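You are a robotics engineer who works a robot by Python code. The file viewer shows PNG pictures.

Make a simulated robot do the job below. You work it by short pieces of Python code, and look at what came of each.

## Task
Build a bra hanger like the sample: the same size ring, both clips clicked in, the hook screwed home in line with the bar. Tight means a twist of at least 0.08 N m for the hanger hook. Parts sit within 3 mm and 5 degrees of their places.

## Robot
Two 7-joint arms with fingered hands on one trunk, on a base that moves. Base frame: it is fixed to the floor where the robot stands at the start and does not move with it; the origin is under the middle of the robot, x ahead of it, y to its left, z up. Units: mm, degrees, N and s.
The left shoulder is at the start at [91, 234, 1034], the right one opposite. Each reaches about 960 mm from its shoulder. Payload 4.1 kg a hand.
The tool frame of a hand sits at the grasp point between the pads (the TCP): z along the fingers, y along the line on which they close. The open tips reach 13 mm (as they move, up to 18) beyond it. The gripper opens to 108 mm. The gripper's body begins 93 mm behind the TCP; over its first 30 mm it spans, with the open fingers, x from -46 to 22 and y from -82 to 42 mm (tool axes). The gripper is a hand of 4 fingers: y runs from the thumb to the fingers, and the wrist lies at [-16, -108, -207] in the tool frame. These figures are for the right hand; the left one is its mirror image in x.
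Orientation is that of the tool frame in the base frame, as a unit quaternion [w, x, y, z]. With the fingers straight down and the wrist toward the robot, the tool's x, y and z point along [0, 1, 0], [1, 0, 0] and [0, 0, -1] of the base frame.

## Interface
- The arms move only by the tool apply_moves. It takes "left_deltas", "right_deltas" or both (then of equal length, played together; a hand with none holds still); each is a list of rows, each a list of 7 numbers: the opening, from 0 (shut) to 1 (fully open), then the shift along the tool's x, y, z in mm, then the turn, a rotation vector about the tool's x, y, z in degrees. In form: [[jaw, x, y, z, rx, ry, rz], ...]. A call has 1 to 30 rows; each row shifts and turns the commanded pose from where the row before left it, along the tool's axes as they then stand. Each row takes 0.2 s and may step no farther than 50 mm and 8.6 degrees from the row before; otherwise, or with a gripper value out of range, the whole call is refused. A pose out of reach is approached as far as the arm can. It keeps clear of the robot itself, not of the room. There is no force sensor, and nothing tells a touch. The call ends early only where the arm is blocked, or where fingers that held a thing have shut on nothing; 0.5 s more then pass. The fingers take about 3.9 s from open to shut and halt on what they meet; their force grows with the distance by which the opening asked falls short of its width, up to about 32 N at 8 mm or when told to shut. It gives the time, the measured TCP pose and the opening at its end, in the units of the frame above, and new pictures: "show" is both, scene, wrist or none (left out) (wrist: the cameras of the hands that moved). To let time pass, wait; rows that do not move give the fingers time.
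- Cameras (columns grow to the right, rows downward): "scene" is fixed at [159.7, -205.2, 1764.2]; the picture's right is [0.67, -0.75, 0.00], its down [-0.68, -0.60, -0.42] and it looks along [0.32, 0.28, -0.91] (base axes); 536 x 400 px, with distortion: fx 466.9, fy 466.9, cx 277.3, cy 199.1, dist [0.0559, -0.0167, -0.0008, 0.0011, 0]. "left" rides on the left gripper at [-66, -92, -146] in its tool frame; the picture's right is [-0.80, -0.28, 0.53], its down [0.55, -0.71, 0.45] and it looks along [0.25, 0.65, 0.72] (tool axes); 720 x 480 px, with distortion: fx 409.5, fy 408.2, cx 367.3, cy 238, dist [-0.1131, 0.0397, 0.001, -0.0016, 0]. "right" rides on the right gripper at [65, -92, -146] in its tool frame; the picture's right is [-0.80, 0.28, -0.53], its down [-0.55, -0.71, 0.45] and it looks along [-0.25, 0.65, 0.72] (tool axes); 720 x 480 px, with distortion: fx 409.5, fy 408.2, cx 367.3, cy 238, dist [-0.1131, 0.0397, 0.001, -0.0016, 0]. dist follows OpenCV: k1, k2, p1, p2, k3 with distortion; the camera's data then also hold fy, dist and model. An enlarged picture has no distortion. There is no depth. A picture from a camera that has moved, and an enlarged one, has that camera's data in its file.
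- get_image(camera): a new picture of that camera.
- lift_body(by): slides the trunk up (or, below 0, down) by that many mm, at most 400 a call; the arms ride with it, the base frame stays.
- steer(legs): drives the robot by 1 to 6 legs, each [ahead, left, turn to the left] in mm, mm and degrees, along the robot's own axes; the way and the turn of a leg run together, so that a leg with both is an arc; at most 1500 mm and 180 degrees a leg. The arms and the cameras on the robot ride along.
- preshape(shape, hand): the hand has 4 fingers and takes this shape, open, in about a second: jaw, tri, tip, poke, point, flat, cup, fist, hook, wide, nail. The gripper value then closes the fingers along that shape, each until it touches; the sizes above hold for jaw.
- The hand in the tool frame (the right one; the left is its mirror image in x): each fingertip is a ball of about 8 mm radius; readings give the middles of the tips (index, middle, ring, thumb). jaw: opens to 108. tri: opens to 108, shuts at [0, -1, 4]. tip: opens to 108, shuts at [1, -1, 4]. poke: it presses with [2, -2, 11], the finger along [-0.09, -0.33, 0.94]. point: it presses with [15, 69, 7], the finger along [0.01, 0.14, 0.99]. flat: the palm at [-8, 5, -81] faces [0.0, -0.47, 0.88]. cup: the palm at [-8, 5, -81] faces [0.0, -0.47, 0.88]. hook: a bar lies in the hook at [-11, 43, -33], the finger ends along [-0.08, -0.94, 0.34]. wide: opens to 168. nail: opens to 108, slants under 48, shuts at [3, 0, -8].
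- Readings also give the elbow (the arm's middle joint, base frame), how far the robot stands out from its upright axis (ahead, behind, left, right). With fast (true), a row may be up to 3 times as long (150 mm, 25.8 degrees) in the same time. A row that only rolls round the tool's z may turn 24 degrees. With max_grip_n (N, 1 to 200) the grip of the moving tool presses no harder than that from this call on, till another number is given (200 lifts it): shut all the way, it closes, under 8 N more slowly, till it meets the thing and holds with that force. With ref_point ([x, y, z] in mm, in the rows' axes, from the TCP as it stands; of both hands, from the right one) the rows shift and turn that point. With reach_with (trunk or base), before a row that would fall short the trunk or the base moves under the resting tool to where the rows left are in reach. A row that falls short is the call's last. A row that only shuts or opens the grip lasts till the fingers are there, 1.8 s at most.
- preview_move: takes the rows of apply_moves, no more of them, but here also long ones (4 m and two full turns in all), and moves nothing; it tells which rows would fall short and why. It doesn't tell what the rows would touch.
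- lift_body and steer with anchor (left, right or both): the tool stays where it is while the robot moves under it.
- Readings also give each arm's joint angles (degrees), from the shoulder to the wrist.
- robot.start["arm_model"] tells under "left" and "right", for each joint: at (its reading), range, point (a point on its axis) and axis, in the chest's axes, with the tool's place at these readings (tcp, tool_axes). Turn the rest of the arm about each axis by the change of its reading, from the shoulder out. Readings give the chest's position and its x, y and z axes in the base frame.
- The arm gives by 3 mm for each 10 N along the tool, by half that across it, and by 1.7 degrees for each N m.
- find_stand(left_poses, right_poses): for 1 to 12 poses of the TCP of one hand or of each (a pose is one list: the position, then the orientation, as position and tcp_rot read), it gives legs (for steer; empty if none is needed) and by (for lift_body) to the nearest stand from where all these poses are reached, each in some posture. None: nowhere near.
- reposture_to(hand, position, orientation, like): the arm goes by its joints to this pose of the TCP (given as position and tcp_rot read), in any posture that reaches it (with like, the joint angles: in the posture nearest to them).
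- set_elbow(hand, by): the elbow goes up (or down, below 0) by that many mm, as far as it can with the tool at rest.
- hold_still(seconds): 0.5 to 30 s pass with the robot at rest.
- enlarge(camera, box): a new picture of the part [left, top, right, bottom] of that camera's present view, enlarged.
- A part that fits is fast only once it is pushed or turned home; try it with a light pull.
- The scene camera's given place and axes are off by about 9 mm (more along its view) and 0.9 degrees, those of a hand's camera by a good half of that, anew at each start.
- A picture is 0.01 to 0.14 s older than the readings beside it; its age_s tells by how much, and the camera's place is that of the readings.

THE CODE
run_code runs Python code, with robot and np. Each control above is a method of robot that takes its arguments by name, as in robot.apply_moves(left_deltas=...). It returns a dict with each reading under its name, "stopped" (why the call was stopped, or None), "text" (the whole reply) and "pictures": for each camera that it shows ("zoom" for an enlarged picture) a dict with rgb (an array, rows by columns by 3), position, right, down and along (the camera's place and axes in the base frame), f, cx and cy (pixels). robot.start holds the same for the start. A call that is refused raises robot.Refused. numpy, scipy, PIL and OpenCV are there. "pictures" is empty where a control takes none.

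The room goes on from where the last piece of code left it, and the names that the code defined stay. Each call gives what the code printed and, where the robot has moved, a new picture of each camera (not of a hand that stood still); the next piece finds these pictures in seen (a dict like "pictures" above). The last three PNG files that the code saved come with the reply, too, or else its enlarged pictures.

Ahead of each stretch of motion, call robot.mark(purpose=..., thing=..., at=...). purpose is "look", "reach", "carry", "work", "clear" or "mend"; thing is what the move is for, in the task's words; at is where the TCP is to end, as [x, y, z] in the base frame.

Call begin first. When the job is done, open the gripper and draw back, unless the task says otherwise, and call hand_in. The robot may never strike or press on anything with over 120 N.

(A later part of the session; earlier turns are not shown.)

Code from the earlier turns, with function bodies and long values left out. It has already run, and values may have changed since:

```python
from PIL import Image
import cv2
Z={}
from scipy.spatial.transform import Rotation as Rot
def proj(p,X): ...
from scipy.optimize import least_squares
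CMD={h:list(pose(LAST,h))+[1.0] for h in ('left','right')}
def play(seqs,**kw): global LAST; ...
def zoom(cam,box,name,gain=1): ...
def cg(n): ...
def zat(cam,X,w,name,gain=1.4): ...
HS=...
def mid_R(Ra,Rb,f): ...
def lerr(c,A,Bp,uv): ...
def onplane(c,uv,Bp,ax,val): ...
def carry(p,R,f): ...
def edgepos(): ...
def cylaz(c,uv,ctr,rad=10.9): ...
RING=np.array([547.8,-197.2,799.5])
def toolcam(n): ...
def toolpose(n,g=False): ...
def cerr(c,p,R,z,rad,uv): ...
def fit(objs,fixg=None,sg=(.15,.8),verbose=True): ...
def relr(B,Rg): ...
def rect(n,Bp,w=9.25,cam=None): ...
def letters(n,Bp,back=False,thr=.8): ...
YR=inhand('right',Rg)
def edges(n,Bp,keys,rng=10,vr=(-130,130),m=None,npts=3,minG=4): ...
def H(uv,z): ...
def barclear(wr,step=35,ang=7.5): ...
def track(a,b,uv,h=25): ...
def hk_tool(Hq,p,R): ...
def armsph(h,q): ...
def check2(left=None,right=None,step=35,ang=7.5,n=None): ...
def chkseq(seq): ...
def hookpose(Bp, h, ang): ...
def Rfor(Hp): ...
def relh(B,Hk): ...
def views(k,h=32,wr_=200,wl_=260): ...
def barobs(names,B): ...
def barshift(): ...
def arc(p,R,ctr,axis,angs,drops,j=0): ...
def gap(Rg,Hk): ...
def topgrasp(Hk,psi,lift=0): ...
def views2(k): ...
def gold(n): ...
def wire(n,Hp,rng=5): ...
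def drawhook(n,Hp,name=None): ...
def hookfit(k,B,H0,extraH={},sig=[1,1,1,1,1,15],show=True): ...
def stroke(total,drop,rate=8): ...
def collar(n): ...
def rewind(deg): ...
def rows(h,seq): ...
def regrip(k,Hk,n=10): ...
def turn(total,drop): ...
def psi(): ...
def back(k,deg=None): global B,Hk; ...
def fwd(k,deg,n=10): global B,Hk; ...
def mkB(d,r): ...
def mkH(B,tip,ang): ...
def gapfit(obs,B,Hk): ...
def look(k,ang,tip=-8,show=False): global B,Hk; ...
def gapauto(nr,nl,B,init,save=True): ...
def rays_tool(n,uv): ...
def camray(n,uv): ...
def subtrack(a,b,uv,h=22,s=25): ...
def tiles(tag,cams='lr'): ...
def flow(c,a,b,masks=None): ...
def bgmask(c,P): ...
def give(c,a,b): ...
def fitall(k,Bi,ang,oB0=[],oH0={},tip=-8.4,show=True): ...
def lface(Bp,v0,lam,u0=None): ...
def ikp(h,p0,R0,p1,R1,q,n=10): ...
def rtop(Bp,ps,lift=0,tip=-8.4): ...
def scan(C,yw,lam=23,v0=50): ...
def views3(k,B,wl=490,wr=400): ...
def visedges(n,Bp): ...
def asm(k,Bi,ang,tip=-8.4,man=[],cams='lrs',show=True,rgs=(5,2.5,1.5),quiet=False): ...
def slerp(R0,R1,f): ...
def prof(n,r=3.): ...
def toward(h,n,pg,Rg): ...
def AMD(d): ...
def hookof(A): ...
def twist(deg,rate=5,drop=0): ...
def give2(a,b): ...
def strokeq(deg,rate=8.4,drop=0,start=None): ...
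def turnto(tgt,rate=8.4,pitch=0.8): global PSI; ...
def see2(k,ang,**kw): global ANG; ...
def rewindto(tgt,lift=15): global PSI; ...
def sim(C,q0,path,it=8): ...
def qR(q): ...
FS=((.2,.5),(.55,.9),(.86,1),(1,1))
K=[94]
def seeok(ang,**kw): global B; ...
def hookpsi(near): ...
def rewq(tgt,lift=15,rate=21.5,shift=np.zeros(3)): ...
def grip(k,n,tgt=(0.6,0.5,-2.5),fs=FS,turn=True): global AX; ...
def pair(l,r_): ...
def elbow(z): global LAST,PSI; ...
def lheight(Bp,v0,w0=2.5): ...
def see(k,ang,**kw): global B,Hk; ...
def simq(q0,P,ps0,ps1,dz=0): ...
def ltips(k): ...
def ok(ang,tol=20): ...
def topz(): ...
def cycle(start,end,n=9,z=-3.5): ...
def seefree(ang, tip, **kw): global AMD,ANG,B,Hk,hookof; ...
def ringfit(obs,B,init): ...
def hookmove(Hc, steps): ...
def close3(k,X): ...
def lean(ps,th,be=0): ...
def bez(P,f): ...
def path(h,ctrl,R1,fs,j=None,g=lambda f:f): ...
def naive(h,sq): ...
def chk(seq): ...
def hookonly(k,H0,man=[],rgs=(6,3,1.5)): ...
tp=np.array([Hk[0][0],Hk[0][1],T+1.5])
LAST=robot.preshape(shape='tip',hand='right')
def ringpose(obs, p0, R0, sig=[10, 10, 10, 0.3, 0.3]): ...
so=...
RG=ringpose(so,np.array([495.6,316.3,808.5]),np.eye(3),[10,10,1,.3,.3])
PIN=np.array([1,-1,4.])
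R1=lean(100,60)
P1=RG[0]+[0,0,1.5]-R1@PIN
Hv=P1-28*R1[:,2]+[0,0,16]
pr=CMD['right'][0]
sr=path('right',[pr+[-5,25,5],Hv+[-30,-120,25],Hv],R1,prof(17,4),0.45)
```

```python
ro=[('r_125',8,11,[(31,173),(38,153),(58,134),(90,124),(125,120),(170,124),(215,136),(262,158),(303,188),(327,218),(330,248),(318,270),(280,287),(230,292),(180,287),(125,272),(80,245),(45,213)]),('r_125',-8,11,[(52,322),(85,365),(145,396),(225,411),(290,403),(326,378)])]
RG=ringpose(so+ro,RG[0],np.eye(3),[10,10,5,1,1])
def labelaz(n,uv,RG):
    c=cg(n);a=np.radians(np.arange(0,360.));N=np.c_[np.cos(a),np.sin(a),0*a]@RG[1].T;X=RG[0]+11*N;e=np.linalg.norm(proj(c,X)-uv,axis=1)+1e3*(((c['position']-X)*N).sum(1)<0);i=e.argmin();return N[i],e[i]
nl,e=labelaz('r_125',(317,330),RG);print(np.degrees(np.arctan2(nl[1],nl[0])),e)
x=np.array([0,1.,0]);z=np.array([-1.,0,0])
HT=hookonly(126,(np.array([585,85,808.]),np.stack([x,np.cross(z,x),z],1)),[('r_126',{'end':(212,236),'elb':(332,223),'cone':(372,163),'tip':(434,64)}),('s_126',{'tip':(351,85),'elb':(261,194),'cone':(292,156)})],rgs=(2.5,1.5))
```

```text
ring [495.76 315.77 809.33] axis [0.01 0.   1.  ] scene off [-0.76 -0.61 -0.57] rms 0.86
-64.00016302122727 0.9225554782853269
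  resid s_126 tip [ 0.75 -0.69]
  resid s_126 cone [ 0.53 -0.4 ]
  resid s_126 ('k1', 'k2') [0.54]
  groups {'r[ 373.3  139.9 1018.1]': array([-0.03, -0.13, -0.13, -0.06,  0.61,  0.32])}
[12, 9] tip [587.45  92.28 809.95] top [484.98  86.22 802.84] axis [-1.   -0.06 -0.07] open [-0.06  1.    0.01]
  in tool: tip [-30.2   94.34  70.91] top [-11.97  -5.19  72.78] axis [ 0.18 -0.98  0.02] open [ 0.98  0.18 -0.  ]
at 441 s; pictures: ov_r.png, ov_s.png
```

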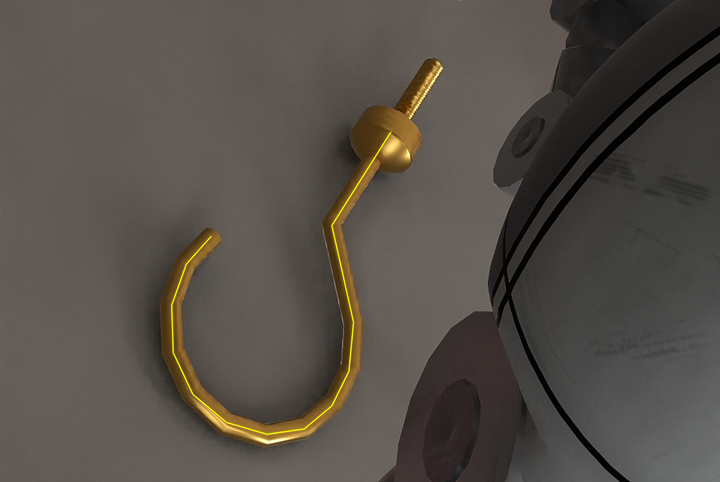

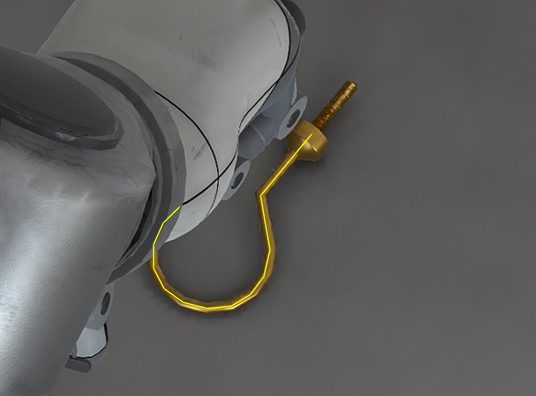

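```python
R1=lean(106,60);P1=RG[0]+[0,0,1.5]-R1@PIN;Hv=P1-24*R1[:,2]+[0,0,12]
sr=path('right',[pr+[-5,25,5],Hv+[-30,-120,25],Hv],R1,prof(17,4),0.4)
chk({'right':sr+[(P1,R1,0.4)]})
robot.mark(purpose='reach',thing='ring',at=[float(x) for x in P1])
r=play({'right':sr})
zat('right',RG[0],130,'r_127',1.5)
```

```text
hands / right-bar / right margin / q6 / left margin / board / table
[[288 286 284 283 283 276 265 255 241 224 207 190 172 154 141 133 129 136]
 [130 134 141 151 138 124 112 100  89  80  73  69  67  68  71  73  71  85]
 [ 30  31  32  34  36  36  35  34  32  30  28  26  24  21  18  17  16  14]
 [-85 -84 -83 -81 -79 -77 -75 -73 -70 -67 -64 -61 -57 -52 -48 -45 -43 -38]
 [ 50  50  50  50  50  50  50  50  50  50  50  50  50  50  50  50  50  50]
 [205 208 213 220 229 239 237 231 227 224 222 223 227 233 240 246 249 261]
 [ 85  84  83  81  79  76  72  69  65  61  57  53  49  45  40  36  34  10]]
left [-16.  35.   1.  88.   6.  61.  38.] [  -3.  455. 1036.]
right [  61.   -9. -122.   57.  -38.  -38.   65.] [ 375. -102. 1131.]
max step [(np.float64(0.0), np.float64(0.0)), (np.float64(31.7), np.float64(7.5))]
every row is in reach
t 444.7 stopped None
right [476.1 307.  836.1] err [ 3.44 -3.18 -1.59] [-0.05 -0.13 -0.24] w 44.9 tips [[0.0, 29.4, 3.4], [-10.8, -4.8, -50.8], [-27.1, -7.7, -60.1], [-1.4, -29.9, 3.1]] q [55.8, -4.3, -113.0, 64.9, -37.9, -38.6, 49.7] el [365.8, -134.1, 1115.1]
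at 445 s; pictures: scene, right, r_127.png
```

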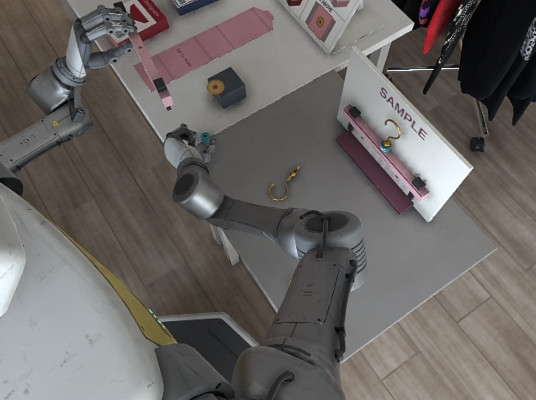

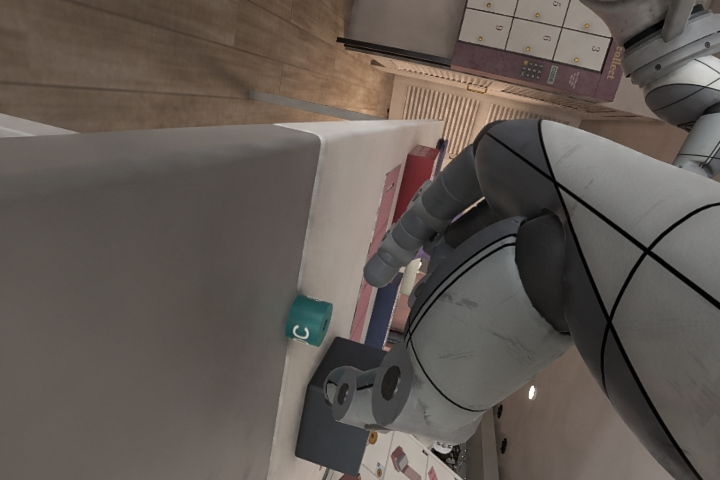

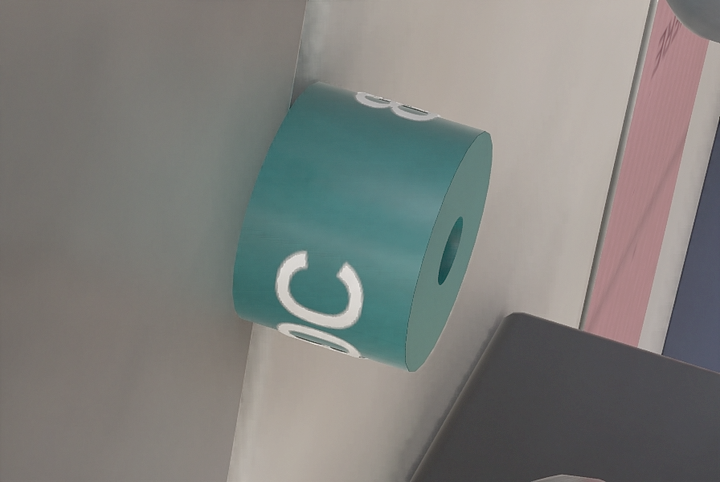

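```python
ro2=[('r_127',8,11,[(482,131),(491,137),(492,165),(485,215),(470,270),(448,328),(425,363),(411,372),(405,352),(409,310),(422,255),(441,197),(463,152)]),('r_127',-8,11,[(298,100),(275,135),(252,195),(237,255),(233,300)])]
RG=ringpose(so+ro2,RG[0],np.eye(3),[3,3,3,1,1])
pn,Rn=toward('right','r_127',RG[0]+[0,0,1.0]-R1@[0.5,-0.6,3.5],R1);pr,Rr,_=CMD['right'];print(pn-pr)
r=play({'right':[(pr+(pn-pr)*[g,g,f],Rr,0.34) for f,g in ((.12,.2),(.4,.55),(.72,.86),(.93,1),(1,1))]})
zat('right',RG[0],160,'r_128',1.5);zat('scene',RG[0],60,'s_128',1.2)
p,R=toolpose('r_128');print(np.array(LAST['right_fingertips'])[[0,3]]@R.T+p-RG[0])
```

```text
ring [496.54 317.89 808.95] axis [-0.02 -0.01  1.  ] scene off [-1.16 -2.21 -1.11] rms 0.98
[ 16.11   7.78 -24.99]
t 446.2 stopped None
right [492.  316.5 811.8] err [ 3.24 -1.46 -0.9 ] [ 0.1  -0.11 -0.28] w 37.8 tips [[-0.6, 26.2, 4.3], [-9.5, -4.3, -51.6], [-26.7, -6.5, -60.0], [-1.9, -25.4, 3.4]] q [47.4, -6.5, -103.8, 53.3, -49.5, -28.5, 49.2] el [332.6, -133.4, 1081.6]
[[ -6.81  26.09   0.48]
 [  7.18 -23.58   1.98]]
at 446 s; pictures: scene, right, r_128.png, s_128.png
```

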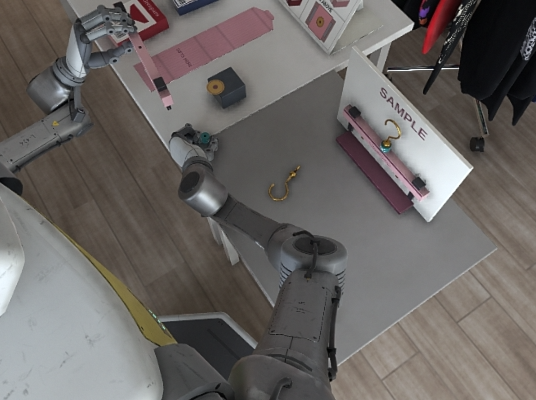

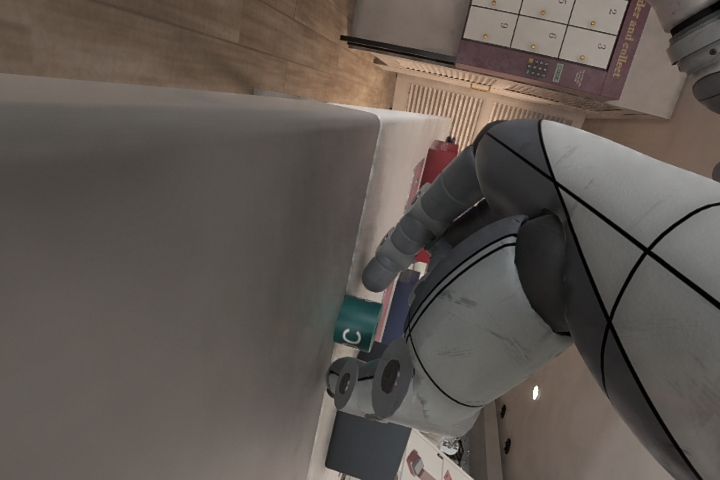

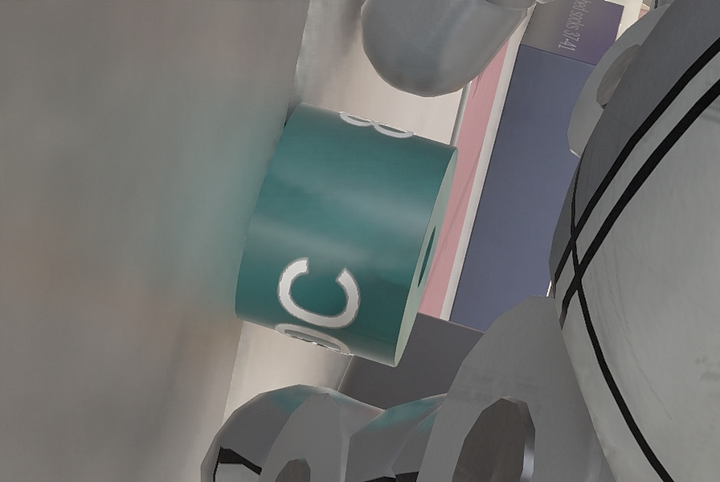

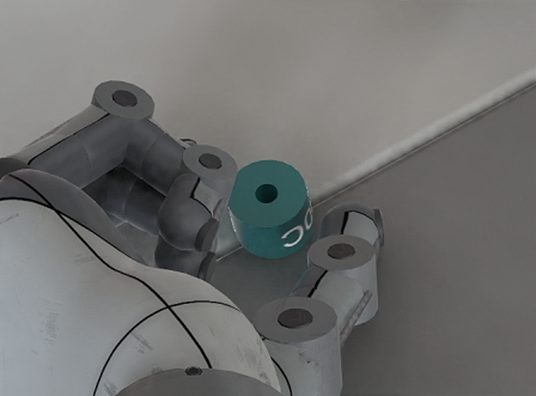

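```python
def showtips(ns,RGp,name='tips',idx=(0,3),rad=8):
    ims=[];p,R=toolpose([n for n in ns if n[0]=='r'][0],True);tp_=np.array(LAST['right_fingertips'])[list(idx)]@R.T+p
    for n in ns:
        c=cg(n);im=(255*(Z[n]['rgb']/255.)**(1/1.5)).astype(np.uint8).copy()
        for t in tp_:
            uv=proj(c,t)[0];cv2.circle(im,tuple(int(x) for x in uv),int(rad*c['f']/((t-c['position'])@c['along'])),(255,0,0),1);cv2.circle(im,tuple(int(x) for x in uv),2,(255,0,0),-1)
        if RGp is not None:
            a=np.linspace(0,2*np.pi,60)
            for z in (-8,8): cv2.polylines(im,[proj(c,RGp[0]+np.c_[11*np.cos(a),11*np.sin(a),z+0*a]@RGp[1].T).round().astype(np.int32)],False,(255,255,0),1)
        ims.append(cv2.copyMakeBorder(im,0,482-im.shape[0],0,0,cv2.BORDER_CONSTANT))
    Image.fromarray(np.hstack(ims)).save(name+'.png')
showtips(['r_128','s_128'],RG)
```

```text
at 446 s; pictures: tips.png
```

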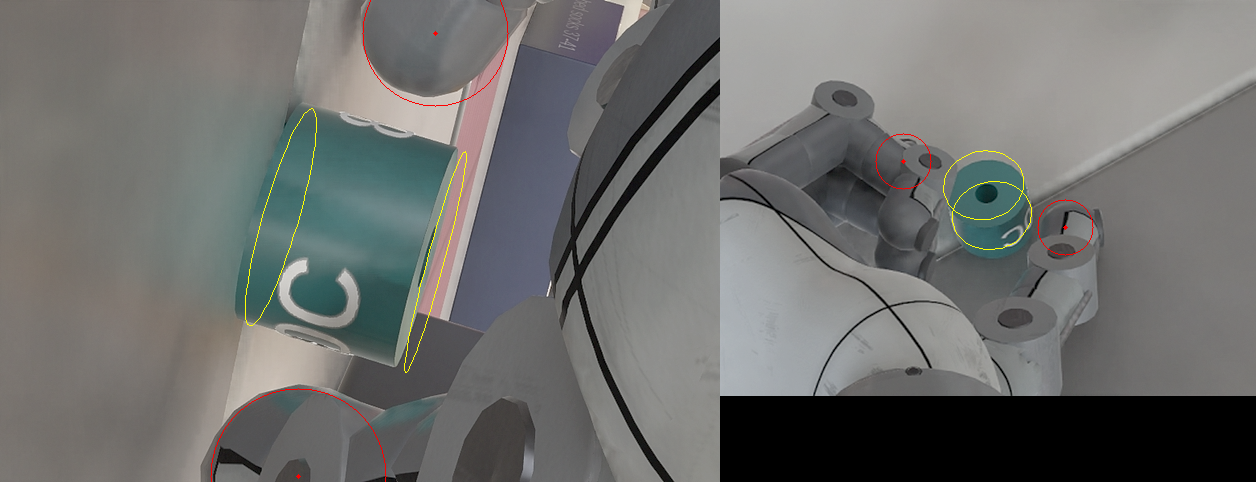

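```python
pr,Rr,_=CMD['right'];pn=pr+[-1.0,-1.0,-1.3]
r=play({'right':[(pn,Rr,0.27),(pn,Rr,0)]},max_grip_n=6)
zat('right',RG[0],160,'r_129',1.5);zat('scene',RG[0],60,'s_129',1.2);showtips(['r_129','s_129'],RG)
```

```text
t 448.1 stopped None
right [492.4 315.1 809.8] err [ 4.64 -1.86 -1.6 ] [ 0.1  -0.11 -0.28] w 17.1 tips [[0.1, 14.9, 4.2], [-8.6, -3.2, -55.7], [-26.4, -8.1, -65.0], [-0.2, -16.6, 2.9]] q [46.1, -6.2, -102.1, 53.5, -50.3, -27.9, 47.5] el [326.8, -134.7, 1074.3]
at 448 s; pictures: scene, right, r_129.png, s_129.png, tips.png
```

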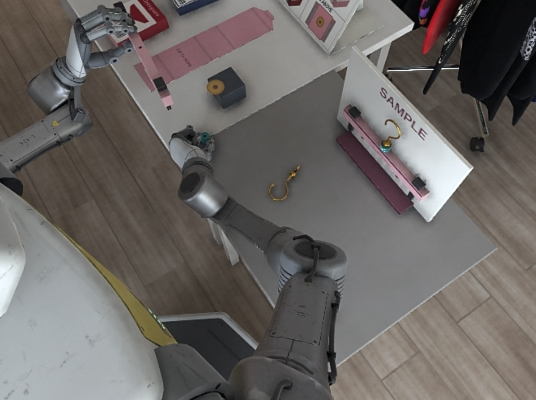

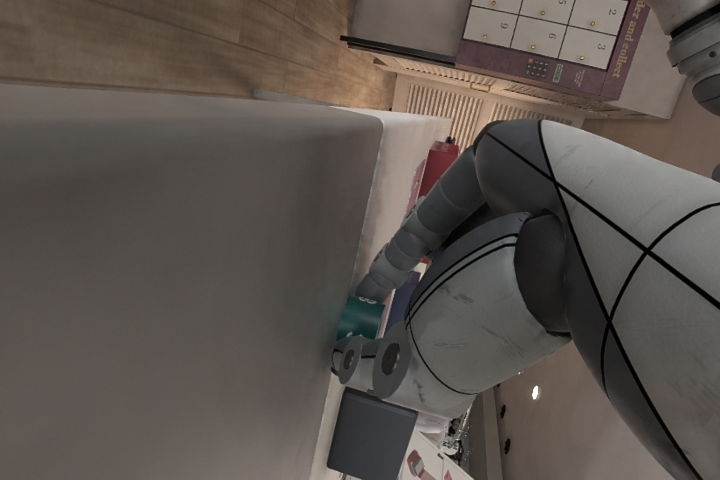

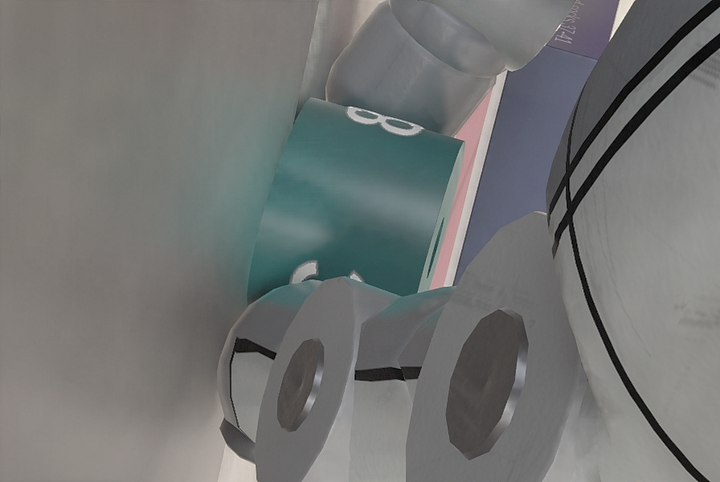

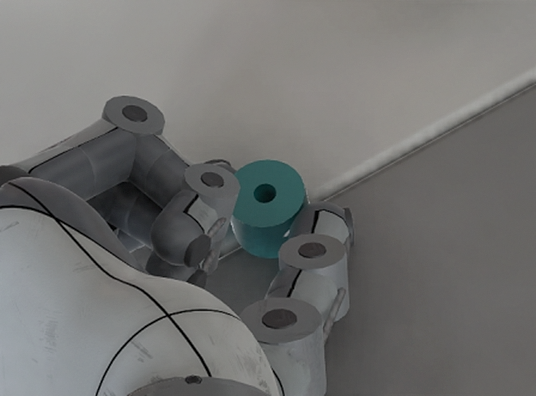

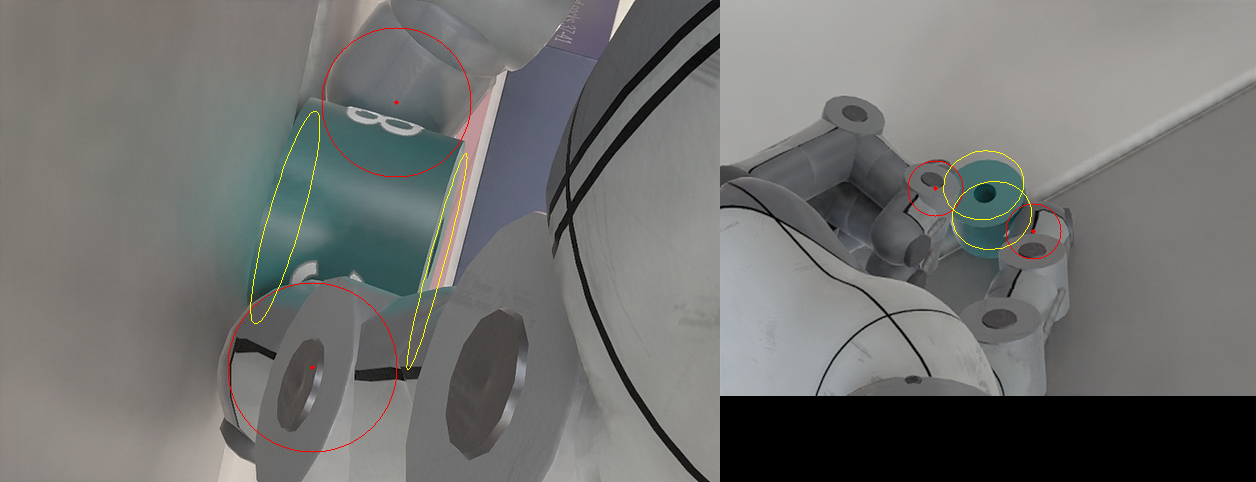

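```python
p,R=toolpose('r_129');YRg=(np.array([0,-0.85,3.6]),R.T@np.eye(3));TT=800.3
R2=lean(70,-30);C2=np.array([475,215,TT+11+7.]);pn,Rn=toward('right','r_129',C2-R2@YRg[0],R2);pr=CMD['right'][0]
sr=path('right',[pr+[0,-5,32],pn+[0,15,20],pn],Rn,prof(17,4),0,g=lambda f:f**1.15)
chk({'right':sr})
robot.mark(purpose='carry',thing='ring',at=[float(x) for x in pn-[0,0,7]])
r=play({'right':sr})
zat('right',C2,160,'r_130',1.5);zat('scene',C2,60,'s_130',1.2)
p,R=toolpose('r_130');RGp=(p+R@YRg[0],R@YRg[1]);print(RGp[0]);showtips(['r_130','s_130'],RGp)
```

```text
hands / right-bar / right margin / q6 / left margin / board / table
[[133 134 135 141 148 158 164 169 175 182 192 202 214 226 235 241 244]
 [ 85  79  70  60  53  49  50  51  55  63  74  87 102 117 129 137 141]
 [ 17  17  18  20  21  23  24  26  28  29  30  31  31  26  16  10   7]
 [-29 -29 -30 -31 -31 -31 -31 -29 -27 -24 -21 -16  -9   1  13  20  23]
 [ 50  50  50  50  50  50  50  50  50  50  50  50  50  50  50  50  50]
 [284 280 272 260 248 238 228 221 215 210 208 205 186 166 152 143 138]
 [ 11  16  22  28  32  36  39  41  42  42  41  40  37  34  28  23  21]]
left [-16.  35.   1.  88.   6.  61.  38.] [  -3.  455. 1036.]
right [  85.   -3. -140.   70.   67.   23.   67.] [ 446. -109. 1266.]
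max step [(np.float64(0.0), np.float64(0.0)), (np.float64(9.9), np.float64(7.7))]
every row is in reach
t 452.0 stopped None
right [476.8 214.1 821.3] err [ 2.56 -1.68 -1.24] [ 0.04 -0.15  0.2 ] w 17.1 tips [[0.5, 16.1, 3.7], [-9.1, -2.1, -64.2], [-27.2, -5.0, -71.4], [-0.2, -16.6, 2.9]] q [82.2, -1.1, -138.0, 67.7, 59.9, 22.4, 71.4] el [444.1, -122.7, 1260.1]
[476.49 214.56 818.31]
at 452 s; pictures: scene, right, r_130.png, s_130.png, tips.png
```

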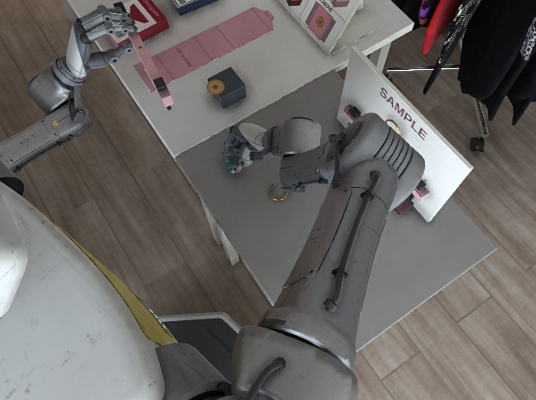

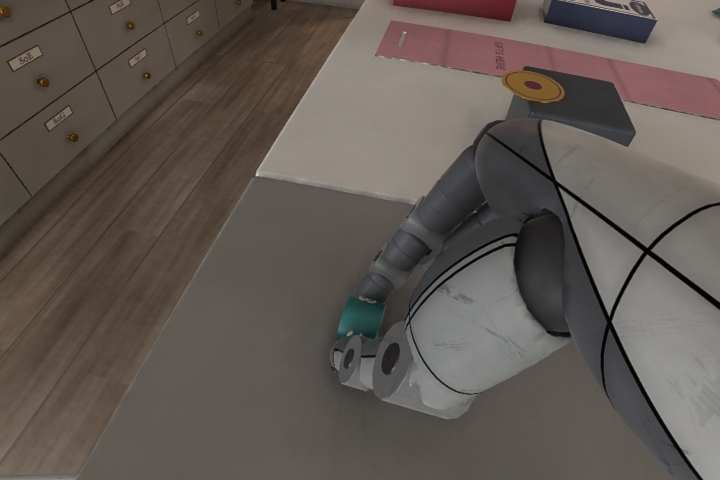

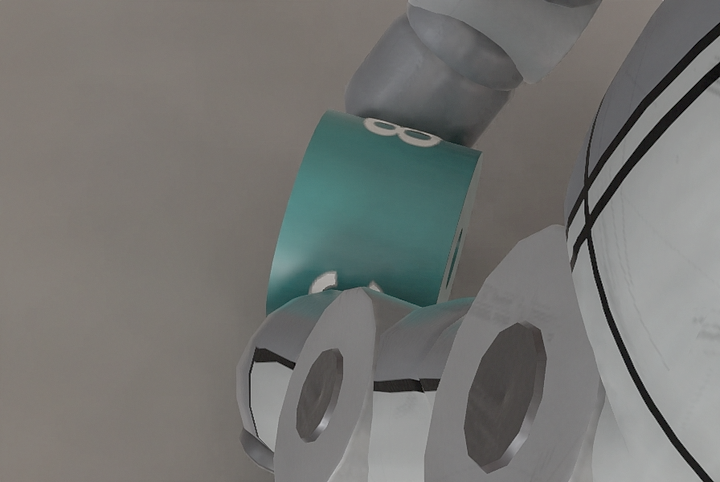

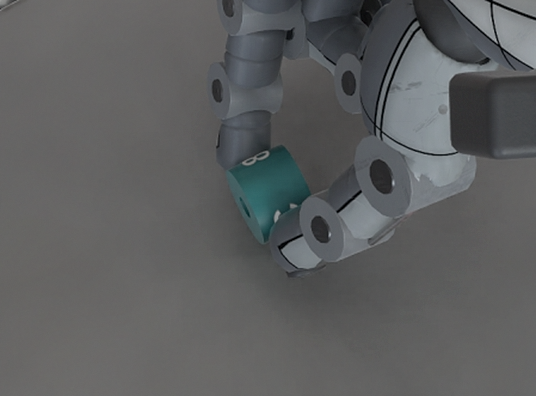

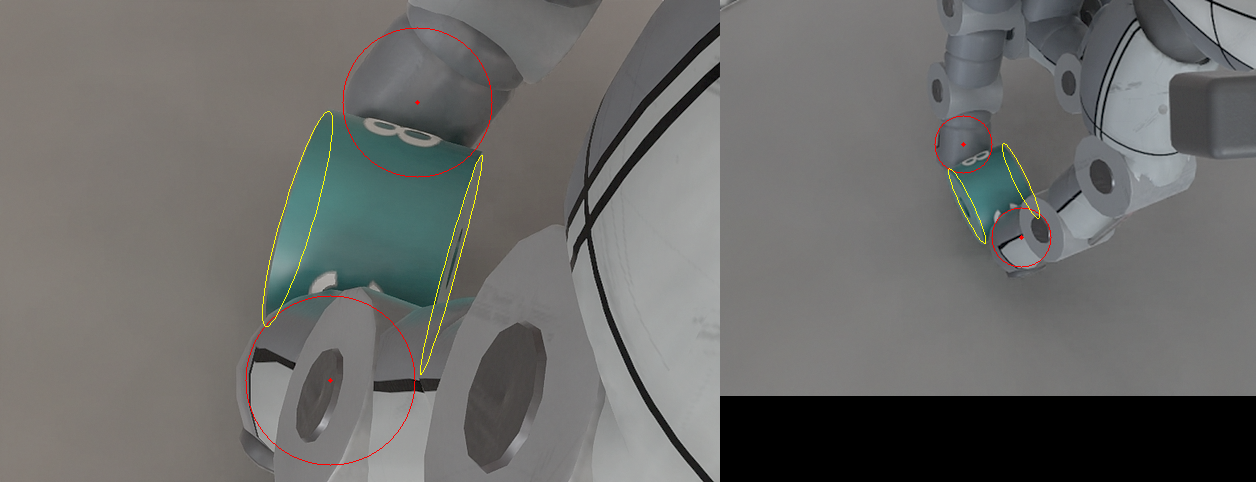

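```python
K[0]=140
import inspect
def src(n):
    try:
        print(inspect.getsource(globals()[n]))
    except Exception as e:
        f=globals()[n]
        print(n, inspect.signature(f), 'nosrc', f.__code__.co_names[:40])
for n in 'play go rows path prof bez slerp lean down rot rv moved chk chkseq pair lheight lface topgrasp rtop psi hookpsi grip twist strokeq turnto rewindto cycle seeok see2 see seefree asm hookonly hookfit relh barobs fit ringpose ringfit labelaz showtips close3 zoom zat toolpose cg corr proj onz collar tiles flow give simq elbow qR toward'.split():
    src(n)
print(CMD)
print(LAST['text'])
```

```text
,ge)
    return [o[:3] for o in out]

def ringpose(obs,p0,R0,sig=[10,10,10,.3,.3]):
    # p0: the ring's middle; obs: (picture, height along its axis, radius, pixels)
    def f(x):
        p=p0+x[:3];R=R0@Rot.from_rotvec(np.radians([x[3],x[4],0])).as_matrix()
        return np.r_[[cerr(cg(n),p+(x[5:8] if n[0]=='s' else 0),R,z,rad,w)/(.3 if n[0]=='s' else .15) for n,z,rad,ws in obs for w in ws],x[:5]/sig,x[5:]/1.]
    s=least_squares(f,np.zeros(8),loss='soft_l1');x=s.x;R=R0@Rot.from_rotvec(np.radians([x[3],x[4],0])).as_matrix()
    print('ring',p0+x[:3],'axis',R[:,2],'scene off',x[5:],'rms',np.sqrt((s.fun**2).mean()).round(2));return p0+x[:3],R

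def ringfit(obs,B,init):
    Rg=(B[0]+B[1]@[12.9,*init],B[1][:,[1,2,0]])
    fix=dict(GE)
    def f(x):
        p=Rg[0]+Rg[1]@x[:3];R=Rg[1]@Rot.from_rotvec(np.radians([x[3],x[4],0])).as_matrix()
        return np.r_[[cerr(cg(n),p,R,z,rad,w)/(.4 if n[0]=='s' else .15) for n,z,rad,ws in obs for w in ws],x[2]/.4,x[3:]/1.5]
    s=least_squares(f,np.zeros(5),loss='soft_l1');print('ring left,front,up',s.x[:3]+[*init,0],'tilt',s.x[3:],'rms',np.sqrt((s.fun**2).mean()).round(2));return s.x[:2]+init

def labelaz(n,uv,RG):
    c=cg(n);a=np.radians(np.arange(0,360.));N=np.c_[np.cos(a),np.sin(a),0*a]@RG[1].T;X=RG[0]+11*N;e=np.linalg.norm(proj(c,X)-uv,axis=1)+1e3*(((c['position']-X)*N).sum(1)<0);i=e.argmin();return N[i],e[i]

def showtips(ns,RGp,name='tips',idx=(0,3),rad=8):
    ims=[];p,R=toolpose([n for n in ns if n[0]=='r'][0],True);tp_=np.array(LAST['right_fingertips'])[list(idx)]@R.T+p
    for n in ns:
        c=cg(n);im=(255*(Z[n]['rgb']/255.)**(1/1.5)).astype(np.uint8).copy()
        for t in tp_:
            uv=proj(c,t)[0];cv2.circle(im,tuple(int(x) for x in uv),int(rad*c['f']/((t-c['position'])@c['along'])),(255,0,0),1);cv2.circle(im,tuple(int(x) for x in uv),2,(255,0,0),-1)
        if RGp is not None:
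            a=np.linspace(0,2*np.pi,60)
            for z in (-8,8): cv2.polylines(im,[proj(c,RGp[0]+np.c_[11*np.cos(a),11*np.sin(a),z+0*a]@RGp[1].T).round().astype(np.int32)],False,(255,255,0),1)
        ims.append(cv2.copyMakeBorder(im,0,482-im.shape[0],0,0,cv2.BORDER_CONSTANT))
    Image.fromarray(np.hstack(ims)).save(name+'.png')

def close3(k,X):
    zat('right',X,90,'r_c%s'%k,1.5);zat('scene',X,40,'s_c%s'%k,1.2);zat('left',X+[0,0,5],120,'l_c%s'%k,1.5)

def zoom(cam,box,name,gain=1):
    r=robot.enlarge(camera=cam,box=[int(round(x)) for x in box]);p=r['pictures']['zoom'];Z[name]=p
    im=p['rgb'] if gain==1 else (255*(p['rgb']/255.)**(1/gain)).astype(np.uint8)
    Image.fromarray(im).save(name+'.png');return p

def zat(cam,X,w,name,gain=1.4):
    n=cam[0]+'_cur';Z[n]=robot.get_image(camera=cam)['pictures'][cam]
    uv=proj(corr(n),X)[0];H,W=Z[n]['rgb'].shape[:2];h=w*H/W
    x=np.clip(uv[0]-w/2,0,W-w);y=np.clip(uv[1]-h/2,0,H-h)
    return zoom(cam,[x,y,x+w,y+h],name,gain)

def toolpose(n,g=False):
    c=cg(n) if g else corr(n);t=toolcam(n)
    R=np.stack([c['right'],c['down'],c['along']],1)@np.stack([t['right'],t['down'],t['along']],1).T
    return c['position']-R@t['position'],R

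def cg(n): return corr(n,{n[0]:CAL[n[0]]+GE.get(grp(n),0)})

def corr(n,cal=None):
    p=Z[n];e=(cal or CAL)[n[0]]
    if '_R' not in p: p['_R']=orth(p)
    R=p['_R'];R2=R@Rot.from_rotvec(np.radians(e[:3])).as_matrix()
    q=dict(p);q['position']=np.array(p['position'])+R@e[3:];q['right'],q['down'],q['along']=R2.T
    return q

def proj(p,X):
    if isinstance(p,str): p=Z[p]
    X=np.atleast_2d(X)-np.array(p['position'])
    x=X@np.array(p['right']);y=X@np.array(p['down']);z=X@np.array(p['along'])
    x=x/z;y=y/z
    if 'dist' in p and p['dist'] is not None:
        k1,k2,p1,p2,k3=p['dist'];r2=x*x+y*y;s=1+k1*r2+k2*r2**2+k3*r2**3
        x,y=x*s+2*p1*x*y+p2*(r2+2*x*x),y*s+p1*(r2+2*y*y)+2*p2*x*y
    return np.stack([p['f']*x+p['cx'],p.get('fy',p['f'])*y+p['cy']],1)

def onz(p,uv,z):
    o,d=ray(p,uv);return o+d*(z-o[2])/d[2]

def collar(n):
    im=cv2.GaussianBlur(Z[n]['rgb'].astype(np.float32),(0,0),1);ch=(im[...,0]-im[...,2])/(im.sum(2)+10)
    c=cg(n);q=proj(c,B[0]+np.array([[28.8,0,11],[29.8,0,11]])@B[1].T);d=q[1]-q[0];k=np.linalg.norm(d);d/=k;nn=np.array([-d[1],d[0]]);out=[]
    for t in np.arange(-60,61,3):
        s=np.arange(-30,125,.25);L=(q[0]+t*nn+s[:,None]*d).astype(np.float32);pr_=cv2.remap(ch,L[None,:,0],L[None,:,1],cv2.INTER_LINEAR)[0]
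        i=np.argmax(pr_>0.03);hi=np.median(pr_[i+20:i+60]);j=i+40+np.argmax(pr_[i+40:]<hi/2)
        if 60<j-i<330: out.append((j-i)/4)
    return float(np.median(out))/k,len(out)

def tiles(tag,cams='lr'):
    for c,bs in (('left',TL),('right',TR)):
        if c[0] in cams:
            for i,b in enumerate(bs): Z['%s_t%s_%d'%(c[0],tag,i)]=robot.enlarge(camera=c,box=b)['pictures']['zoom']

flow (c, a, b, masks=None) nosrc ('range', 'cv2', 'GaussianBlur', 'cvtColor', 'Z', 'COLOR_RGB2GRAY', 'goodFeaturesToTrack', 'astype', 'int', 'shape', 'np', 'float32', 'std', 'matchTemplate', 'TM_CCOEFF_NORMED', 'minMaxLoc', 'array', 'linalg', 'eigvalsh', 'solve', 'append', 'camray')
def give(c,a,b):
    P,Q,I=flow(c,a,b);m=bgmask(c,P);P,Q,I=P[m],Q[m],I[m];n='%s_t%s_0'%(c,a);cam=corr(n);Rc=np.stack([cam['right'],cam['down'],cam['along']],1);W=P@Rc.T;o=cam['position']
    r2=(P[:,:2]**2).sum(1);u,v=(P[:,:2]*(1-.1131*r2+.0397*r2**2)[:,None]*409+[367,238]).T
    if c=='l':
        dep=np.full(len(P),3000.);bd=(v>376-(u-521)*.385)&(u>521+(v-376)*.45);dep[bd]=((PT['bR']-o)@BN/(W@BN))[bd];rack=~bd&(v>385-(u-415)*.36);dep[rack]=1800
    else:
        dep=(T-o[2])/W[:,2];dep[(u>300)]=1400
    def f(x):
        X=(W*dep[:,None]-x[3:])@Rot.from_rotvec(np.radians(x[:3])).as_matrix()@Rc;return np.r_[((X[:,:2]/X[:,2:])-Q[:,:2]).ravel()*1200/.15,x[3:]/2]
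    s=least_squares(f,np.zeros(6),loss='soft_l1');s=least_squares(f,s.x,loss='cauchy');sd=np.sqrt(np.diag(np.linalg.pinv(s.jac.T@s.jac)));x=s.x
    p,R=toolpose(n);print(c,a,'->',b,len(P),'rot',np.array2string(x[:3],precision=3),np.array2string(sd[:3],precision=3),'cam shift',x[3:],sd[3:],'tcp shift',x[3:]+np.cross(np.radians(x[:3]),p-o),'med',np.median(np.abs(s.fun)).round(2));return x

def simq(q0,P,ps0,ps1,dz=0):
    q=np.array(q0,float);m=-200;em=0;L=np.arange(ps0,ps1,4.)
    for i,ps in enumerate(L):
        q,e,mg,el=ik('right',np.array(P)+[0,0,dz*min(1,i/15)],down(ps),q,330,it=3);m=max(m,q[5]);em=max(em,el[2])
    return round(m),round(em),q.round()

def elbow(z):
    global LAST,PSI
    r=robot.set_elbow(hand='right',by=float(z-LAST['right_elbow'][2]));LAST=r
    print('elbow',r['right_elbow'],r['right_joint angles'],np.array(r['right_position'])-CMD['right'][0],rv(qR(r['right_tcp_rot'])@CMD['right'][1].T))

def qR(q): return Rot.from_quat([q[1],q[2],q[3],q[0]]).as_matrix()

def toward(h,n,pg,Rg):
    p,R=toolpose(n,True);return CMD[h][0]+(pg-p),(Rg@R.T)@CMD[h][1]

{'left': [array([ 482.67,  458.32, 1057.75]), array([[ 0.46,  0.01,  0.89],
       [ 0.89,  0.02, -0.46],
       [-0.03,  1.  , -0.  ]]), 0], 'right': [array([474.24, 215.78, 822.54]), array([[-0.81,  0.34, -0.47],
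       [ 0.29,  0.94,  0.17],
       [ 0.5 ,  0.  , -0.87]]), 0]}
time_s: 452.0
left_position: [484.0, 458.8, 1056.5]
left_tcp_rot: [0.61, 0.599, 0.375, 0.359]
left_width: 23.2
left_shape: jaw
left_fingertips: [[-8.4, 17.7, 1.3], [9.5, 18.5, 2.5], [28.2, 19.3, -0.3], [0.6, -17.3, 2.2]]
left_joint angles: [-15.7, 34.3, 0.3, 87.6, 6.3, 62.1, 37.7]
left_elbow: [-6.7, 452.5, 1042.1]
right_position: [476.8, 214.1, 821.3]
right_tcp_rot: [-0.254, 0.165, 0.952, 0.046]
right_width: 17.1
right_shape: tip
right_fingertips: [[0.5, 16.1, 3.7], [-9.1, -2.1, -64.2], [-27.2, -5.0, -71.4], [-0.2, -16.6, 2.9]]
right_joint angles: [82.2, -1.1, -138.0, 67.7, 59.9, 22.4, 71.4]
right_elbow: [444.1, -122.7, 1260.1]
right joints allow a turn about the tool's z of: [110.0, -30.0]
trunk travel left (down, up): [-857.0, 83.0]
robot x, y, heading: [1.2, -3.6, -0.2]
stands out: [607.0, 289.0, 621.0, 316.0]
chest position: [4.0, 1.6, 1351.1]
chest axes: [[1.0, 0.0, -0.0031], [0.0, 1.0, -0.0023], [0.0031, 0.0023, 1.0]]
at 452 s; pictures: none, as the robot has not moved
```

```python
for c in ('scene','right','left'):
    Z[c[0]+'_140']=robot.get_image(camera=c)['pictures'][c]
    Image.fromarray(Z[c[0]+'_140']['rgb']).save(c[0]+'_140.png')
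p,R=toolpose('r_140',True);print(p,R,YRg)
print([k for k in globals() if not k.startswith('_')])
```

```text
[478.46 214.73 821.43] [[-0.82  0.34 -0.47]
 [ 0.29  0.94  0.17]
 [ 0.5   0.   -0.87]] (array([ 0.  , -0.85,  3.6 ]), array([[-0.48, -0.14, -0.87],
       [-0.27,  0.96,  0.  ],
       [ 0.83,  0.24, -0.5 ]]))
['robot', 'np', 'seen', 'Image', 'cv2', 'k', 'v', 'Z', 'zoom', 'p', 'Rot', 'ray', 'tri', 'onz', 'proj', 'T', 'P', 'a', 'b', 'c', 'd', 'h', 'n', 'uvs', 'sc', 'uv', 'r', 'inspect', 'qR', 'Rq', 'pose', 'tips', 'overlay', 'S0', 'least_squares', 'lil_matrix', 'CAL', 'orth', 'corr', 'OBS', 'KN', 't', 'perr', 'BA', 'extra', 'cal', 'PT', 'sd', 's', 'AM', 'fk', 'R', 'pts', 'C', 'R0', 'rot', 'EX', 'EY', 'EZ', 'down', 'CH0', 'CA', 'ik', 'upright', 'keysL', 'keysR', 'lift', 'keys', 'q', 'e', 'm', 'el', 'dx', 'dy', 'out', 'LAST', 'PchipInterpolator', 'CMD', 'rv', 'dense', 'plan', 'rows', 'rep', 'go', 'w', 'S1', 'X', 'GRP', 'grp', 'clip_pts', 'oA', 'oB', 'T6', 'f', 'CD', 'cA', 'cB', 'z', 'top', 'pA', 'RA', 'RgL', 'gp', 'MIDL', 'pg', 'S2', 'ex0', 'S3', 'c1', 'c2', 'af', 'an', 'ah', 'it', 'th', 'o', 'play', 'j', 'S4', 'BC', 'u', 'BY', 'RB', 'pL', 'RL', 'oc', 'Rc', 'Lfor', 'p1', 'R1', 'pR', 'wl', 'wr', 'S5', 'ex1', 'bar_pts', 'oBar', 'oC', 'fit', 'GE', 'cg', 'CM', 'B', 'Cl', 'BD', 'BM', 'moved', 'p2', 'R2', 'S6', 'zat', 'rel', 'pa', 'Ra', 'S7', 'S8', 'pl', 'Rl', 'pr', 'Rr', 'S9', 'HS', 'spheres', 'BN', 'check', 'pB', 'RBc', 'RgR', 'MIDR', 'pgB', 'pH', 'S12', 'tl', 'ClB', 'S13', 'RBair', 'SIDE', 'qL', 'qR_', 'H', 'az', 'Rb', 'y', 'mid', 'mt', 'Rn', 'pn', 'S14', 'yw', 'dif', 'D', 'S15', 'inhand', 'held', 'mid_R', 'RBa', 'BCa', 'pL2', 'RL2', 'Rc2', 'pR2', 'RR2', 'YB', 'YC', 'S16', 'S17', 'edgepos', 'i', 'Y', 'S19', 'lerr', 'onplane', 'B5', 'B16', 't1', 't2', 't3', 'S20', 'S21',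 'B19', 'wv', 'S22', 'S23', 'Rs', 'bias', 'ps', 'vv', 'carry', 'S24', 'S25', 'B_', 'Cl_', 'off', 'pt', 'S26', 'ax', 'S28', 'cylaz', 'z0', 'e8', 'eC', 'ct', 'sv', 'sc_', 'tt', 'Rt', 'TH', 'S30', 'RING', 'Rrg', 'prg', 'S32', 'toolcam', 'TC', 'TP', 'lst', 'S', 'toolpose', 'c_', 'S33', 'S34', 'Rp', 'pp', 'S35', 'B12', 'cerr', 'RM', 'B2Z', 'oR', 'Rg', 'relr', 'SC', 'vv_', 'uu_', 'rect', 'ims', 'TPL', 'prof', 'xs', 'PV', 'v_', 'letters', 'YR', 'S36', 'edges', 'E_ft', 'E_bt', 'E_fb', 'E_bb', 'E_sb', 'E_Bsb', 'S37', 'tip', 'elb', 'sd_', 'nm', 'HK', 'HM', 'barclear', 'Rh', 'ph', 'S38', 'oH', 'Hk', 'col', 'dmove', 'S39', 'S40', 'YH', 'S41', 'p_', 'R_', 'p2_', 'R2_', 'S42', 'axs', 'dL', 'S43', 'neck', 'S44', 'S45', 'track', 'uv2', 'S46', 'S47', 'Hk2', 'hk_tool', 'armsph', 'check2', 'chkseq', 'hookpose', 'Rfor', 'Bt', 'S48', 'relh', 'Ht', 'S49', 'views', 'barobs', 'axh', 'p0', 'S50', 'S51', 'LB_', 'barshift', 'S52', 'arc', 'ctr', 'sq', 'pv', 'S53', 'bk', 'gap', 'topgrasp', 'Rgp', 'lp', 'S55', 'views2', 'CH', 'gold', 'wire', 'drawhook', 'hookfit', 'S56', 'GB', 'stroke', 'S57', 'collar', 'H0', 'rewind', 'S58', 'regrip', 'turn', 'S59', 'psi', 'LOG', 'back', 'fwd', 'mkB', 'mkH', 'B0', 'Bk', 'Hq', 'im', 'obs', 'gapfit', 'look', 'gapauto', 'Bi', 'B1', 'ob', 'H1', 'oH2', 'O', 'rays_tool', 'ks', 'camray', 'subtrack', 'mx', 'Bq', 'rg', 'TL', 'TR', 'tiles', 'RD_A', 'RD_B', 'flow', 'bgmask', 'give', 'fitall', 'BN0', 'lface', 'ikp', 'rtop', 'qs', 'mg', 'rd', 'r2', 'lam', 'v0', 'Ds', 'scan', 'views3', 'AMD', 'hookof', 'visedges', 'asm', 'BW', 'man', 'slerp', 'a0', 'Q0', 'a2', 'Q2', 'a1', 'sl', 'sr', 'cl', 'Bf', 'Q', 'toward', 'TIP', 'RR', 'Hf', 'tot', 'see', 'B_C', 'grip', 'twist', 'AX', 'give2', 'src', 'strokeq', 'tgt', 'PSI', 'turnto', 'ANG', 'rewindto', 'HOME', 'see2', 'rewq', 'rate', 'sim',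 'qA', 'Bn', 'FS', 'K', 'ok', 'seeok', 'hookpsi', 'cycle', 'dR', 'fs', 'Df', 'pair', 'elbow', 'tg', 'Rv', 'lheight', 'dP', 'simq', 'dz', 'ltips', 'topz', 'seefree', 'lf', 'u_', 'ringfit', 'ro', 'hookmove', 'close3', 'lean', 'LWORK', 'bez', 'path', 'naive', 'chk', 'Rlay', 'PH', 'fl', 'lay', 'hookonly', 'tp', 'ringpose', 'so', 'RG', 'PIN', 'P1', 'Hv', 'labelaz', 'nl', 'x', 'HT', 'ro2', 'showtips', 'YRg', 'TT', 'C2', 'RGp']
at 452 s; pictures: s_140.png, r_140.png, l_140.png
```

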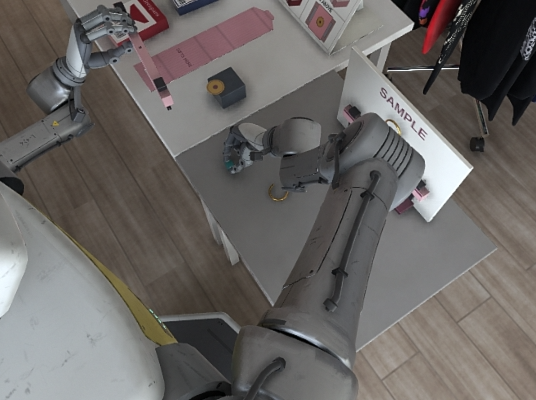

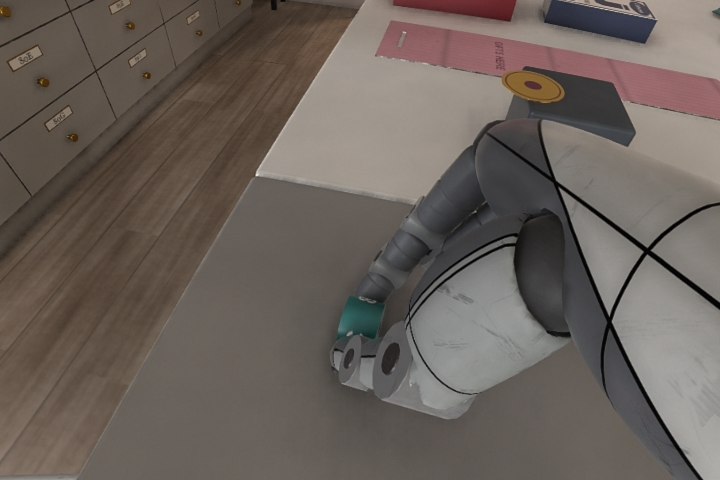

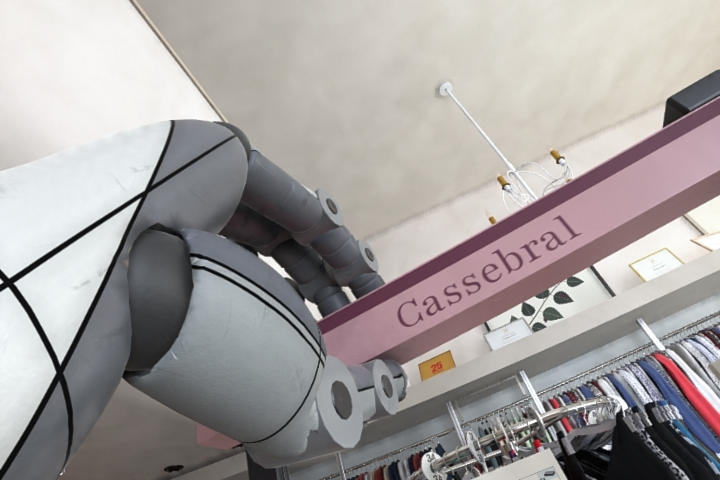

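```python
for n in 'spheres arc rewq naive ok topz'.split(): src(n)
print(HS,FS)
p,R=toolpose('r_140',True)
pr,Rr,_=CMD['right'];pin=np.array([0.3,-0.8,3.6])
pd=pr+[0,0,-7.0];ctr=pd+Rr@pin
for ps,th in ((70,45),(70,50),(70,55)):
    R1=lean(ps,th);sq=[(pr+[0,0,-4],Rr,0),(pd,Rr,0),(pd,Rr,.34)]+[(ctr-slerp(Rr,R1,f)@pin,slerp(Rr,R1,f),.34) for f in prof(12,2)]
    chk({'right':sq})
```

```text
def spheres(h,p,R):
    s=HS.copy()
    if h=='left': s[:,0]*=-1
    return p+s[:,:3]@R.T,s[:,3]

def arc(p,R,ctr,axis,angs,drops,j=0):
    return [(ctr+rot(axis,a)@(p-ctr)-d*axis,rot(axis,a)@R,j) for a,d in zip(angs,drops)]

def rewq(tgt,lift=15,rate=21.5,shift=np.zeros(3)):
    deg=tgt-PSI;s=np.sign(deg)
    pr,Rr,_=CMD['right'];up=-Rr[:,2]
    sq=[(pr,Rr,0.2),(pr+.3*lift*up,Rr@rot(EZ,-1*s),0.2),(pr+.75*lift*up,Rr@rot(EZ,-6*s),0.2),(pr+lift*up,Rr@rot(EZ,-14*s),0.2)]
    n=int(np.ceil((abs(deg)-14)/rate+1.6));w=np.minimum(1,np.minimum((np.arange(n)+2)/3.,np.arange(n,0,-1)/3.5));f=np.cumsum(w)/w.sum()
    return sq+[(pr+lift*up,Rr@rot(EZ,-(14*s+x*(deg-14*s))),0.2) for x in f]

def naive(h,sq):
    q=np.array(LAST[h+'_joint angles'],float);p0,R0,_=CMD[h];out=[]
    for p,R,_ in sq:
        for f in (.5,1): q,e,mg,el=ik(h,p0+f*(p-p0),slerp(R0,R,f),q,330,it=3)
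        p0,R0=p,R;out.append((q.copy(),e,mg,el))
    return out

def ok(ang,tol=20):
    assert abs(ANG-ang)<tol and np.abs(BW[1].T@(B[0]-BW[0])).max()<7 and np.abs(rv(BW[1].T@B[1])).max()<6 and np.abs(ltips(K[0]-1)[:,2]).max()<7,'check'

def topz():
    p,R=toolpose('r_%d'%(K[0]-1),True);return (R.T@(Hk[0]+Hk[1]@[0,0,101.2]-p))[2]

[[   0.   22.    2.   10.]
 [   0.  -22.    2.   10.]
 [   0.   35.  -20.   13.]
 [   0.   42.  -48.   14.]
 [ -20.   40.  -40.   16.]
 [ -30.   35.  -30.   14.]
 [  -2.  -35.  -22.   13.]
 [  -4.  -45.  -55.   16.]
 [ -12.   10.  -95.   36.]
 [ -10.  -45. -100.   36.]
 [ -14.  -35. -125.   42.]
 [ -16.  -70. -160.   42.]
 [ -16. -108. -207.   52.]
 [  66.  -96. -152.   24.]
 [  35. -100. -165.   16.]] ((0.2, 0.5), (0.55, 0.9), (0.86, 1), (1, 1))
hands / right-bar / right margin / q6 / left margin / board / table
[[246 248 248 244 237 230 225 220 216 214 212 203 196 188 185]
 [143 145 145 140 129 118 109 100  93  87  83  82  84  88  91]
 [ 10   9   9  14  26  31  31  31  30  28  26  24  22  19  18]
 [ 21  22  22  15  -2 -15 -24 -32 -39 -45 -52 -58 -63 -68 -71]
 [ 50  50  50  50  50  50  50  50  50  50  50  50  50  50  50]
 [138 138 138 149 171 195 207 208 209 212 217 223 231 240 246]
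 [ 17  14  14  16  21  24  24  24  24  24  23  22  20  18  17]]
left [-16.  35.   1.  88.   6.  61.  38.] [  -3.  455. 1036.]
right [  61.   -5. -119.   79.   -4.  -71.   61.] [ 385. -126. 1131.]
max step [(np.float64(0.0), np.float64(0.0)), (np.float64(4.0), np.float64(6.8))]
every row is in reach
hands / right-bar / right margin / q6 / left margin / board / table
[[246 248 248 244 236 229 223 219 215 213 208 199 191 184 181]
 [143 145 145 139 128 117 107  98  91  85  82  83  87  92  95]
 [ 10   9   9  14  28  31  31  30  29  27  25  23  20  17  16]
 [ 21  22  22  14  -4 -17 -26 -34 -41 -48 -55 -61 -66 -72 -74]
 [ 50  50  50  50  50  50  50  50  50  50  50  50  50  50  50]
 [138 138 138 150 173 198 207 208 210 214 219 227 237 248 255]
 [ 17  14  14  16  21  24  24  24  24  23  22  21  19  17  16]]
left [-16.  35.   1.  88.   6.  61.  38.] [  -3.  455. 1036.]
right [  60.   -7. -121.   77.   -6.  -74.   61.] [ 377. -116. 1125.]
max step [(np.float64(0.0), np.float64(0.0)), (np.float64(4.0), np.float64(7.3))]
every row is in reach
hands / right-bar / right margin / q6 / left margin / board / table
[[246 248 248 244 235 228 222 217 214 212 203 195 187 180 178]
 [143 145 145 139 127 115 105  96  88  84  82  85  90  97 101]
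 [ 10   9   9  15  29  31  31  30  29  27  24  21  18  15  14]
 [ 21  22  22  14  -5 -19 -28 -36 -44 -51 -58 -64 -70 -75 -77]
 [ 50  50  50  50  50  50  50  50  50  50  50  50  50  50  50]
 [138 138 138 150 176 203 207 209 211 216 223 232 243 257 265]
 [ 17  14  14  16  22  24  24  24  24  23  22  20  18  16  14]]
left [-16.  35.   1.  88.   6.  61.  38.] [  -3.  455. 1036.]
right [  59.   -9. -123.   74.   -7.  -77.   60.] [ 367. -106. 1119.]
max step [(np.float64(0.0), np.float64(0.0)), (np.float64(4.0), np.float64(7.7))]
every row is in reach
at 452 s; pictures: scene
```

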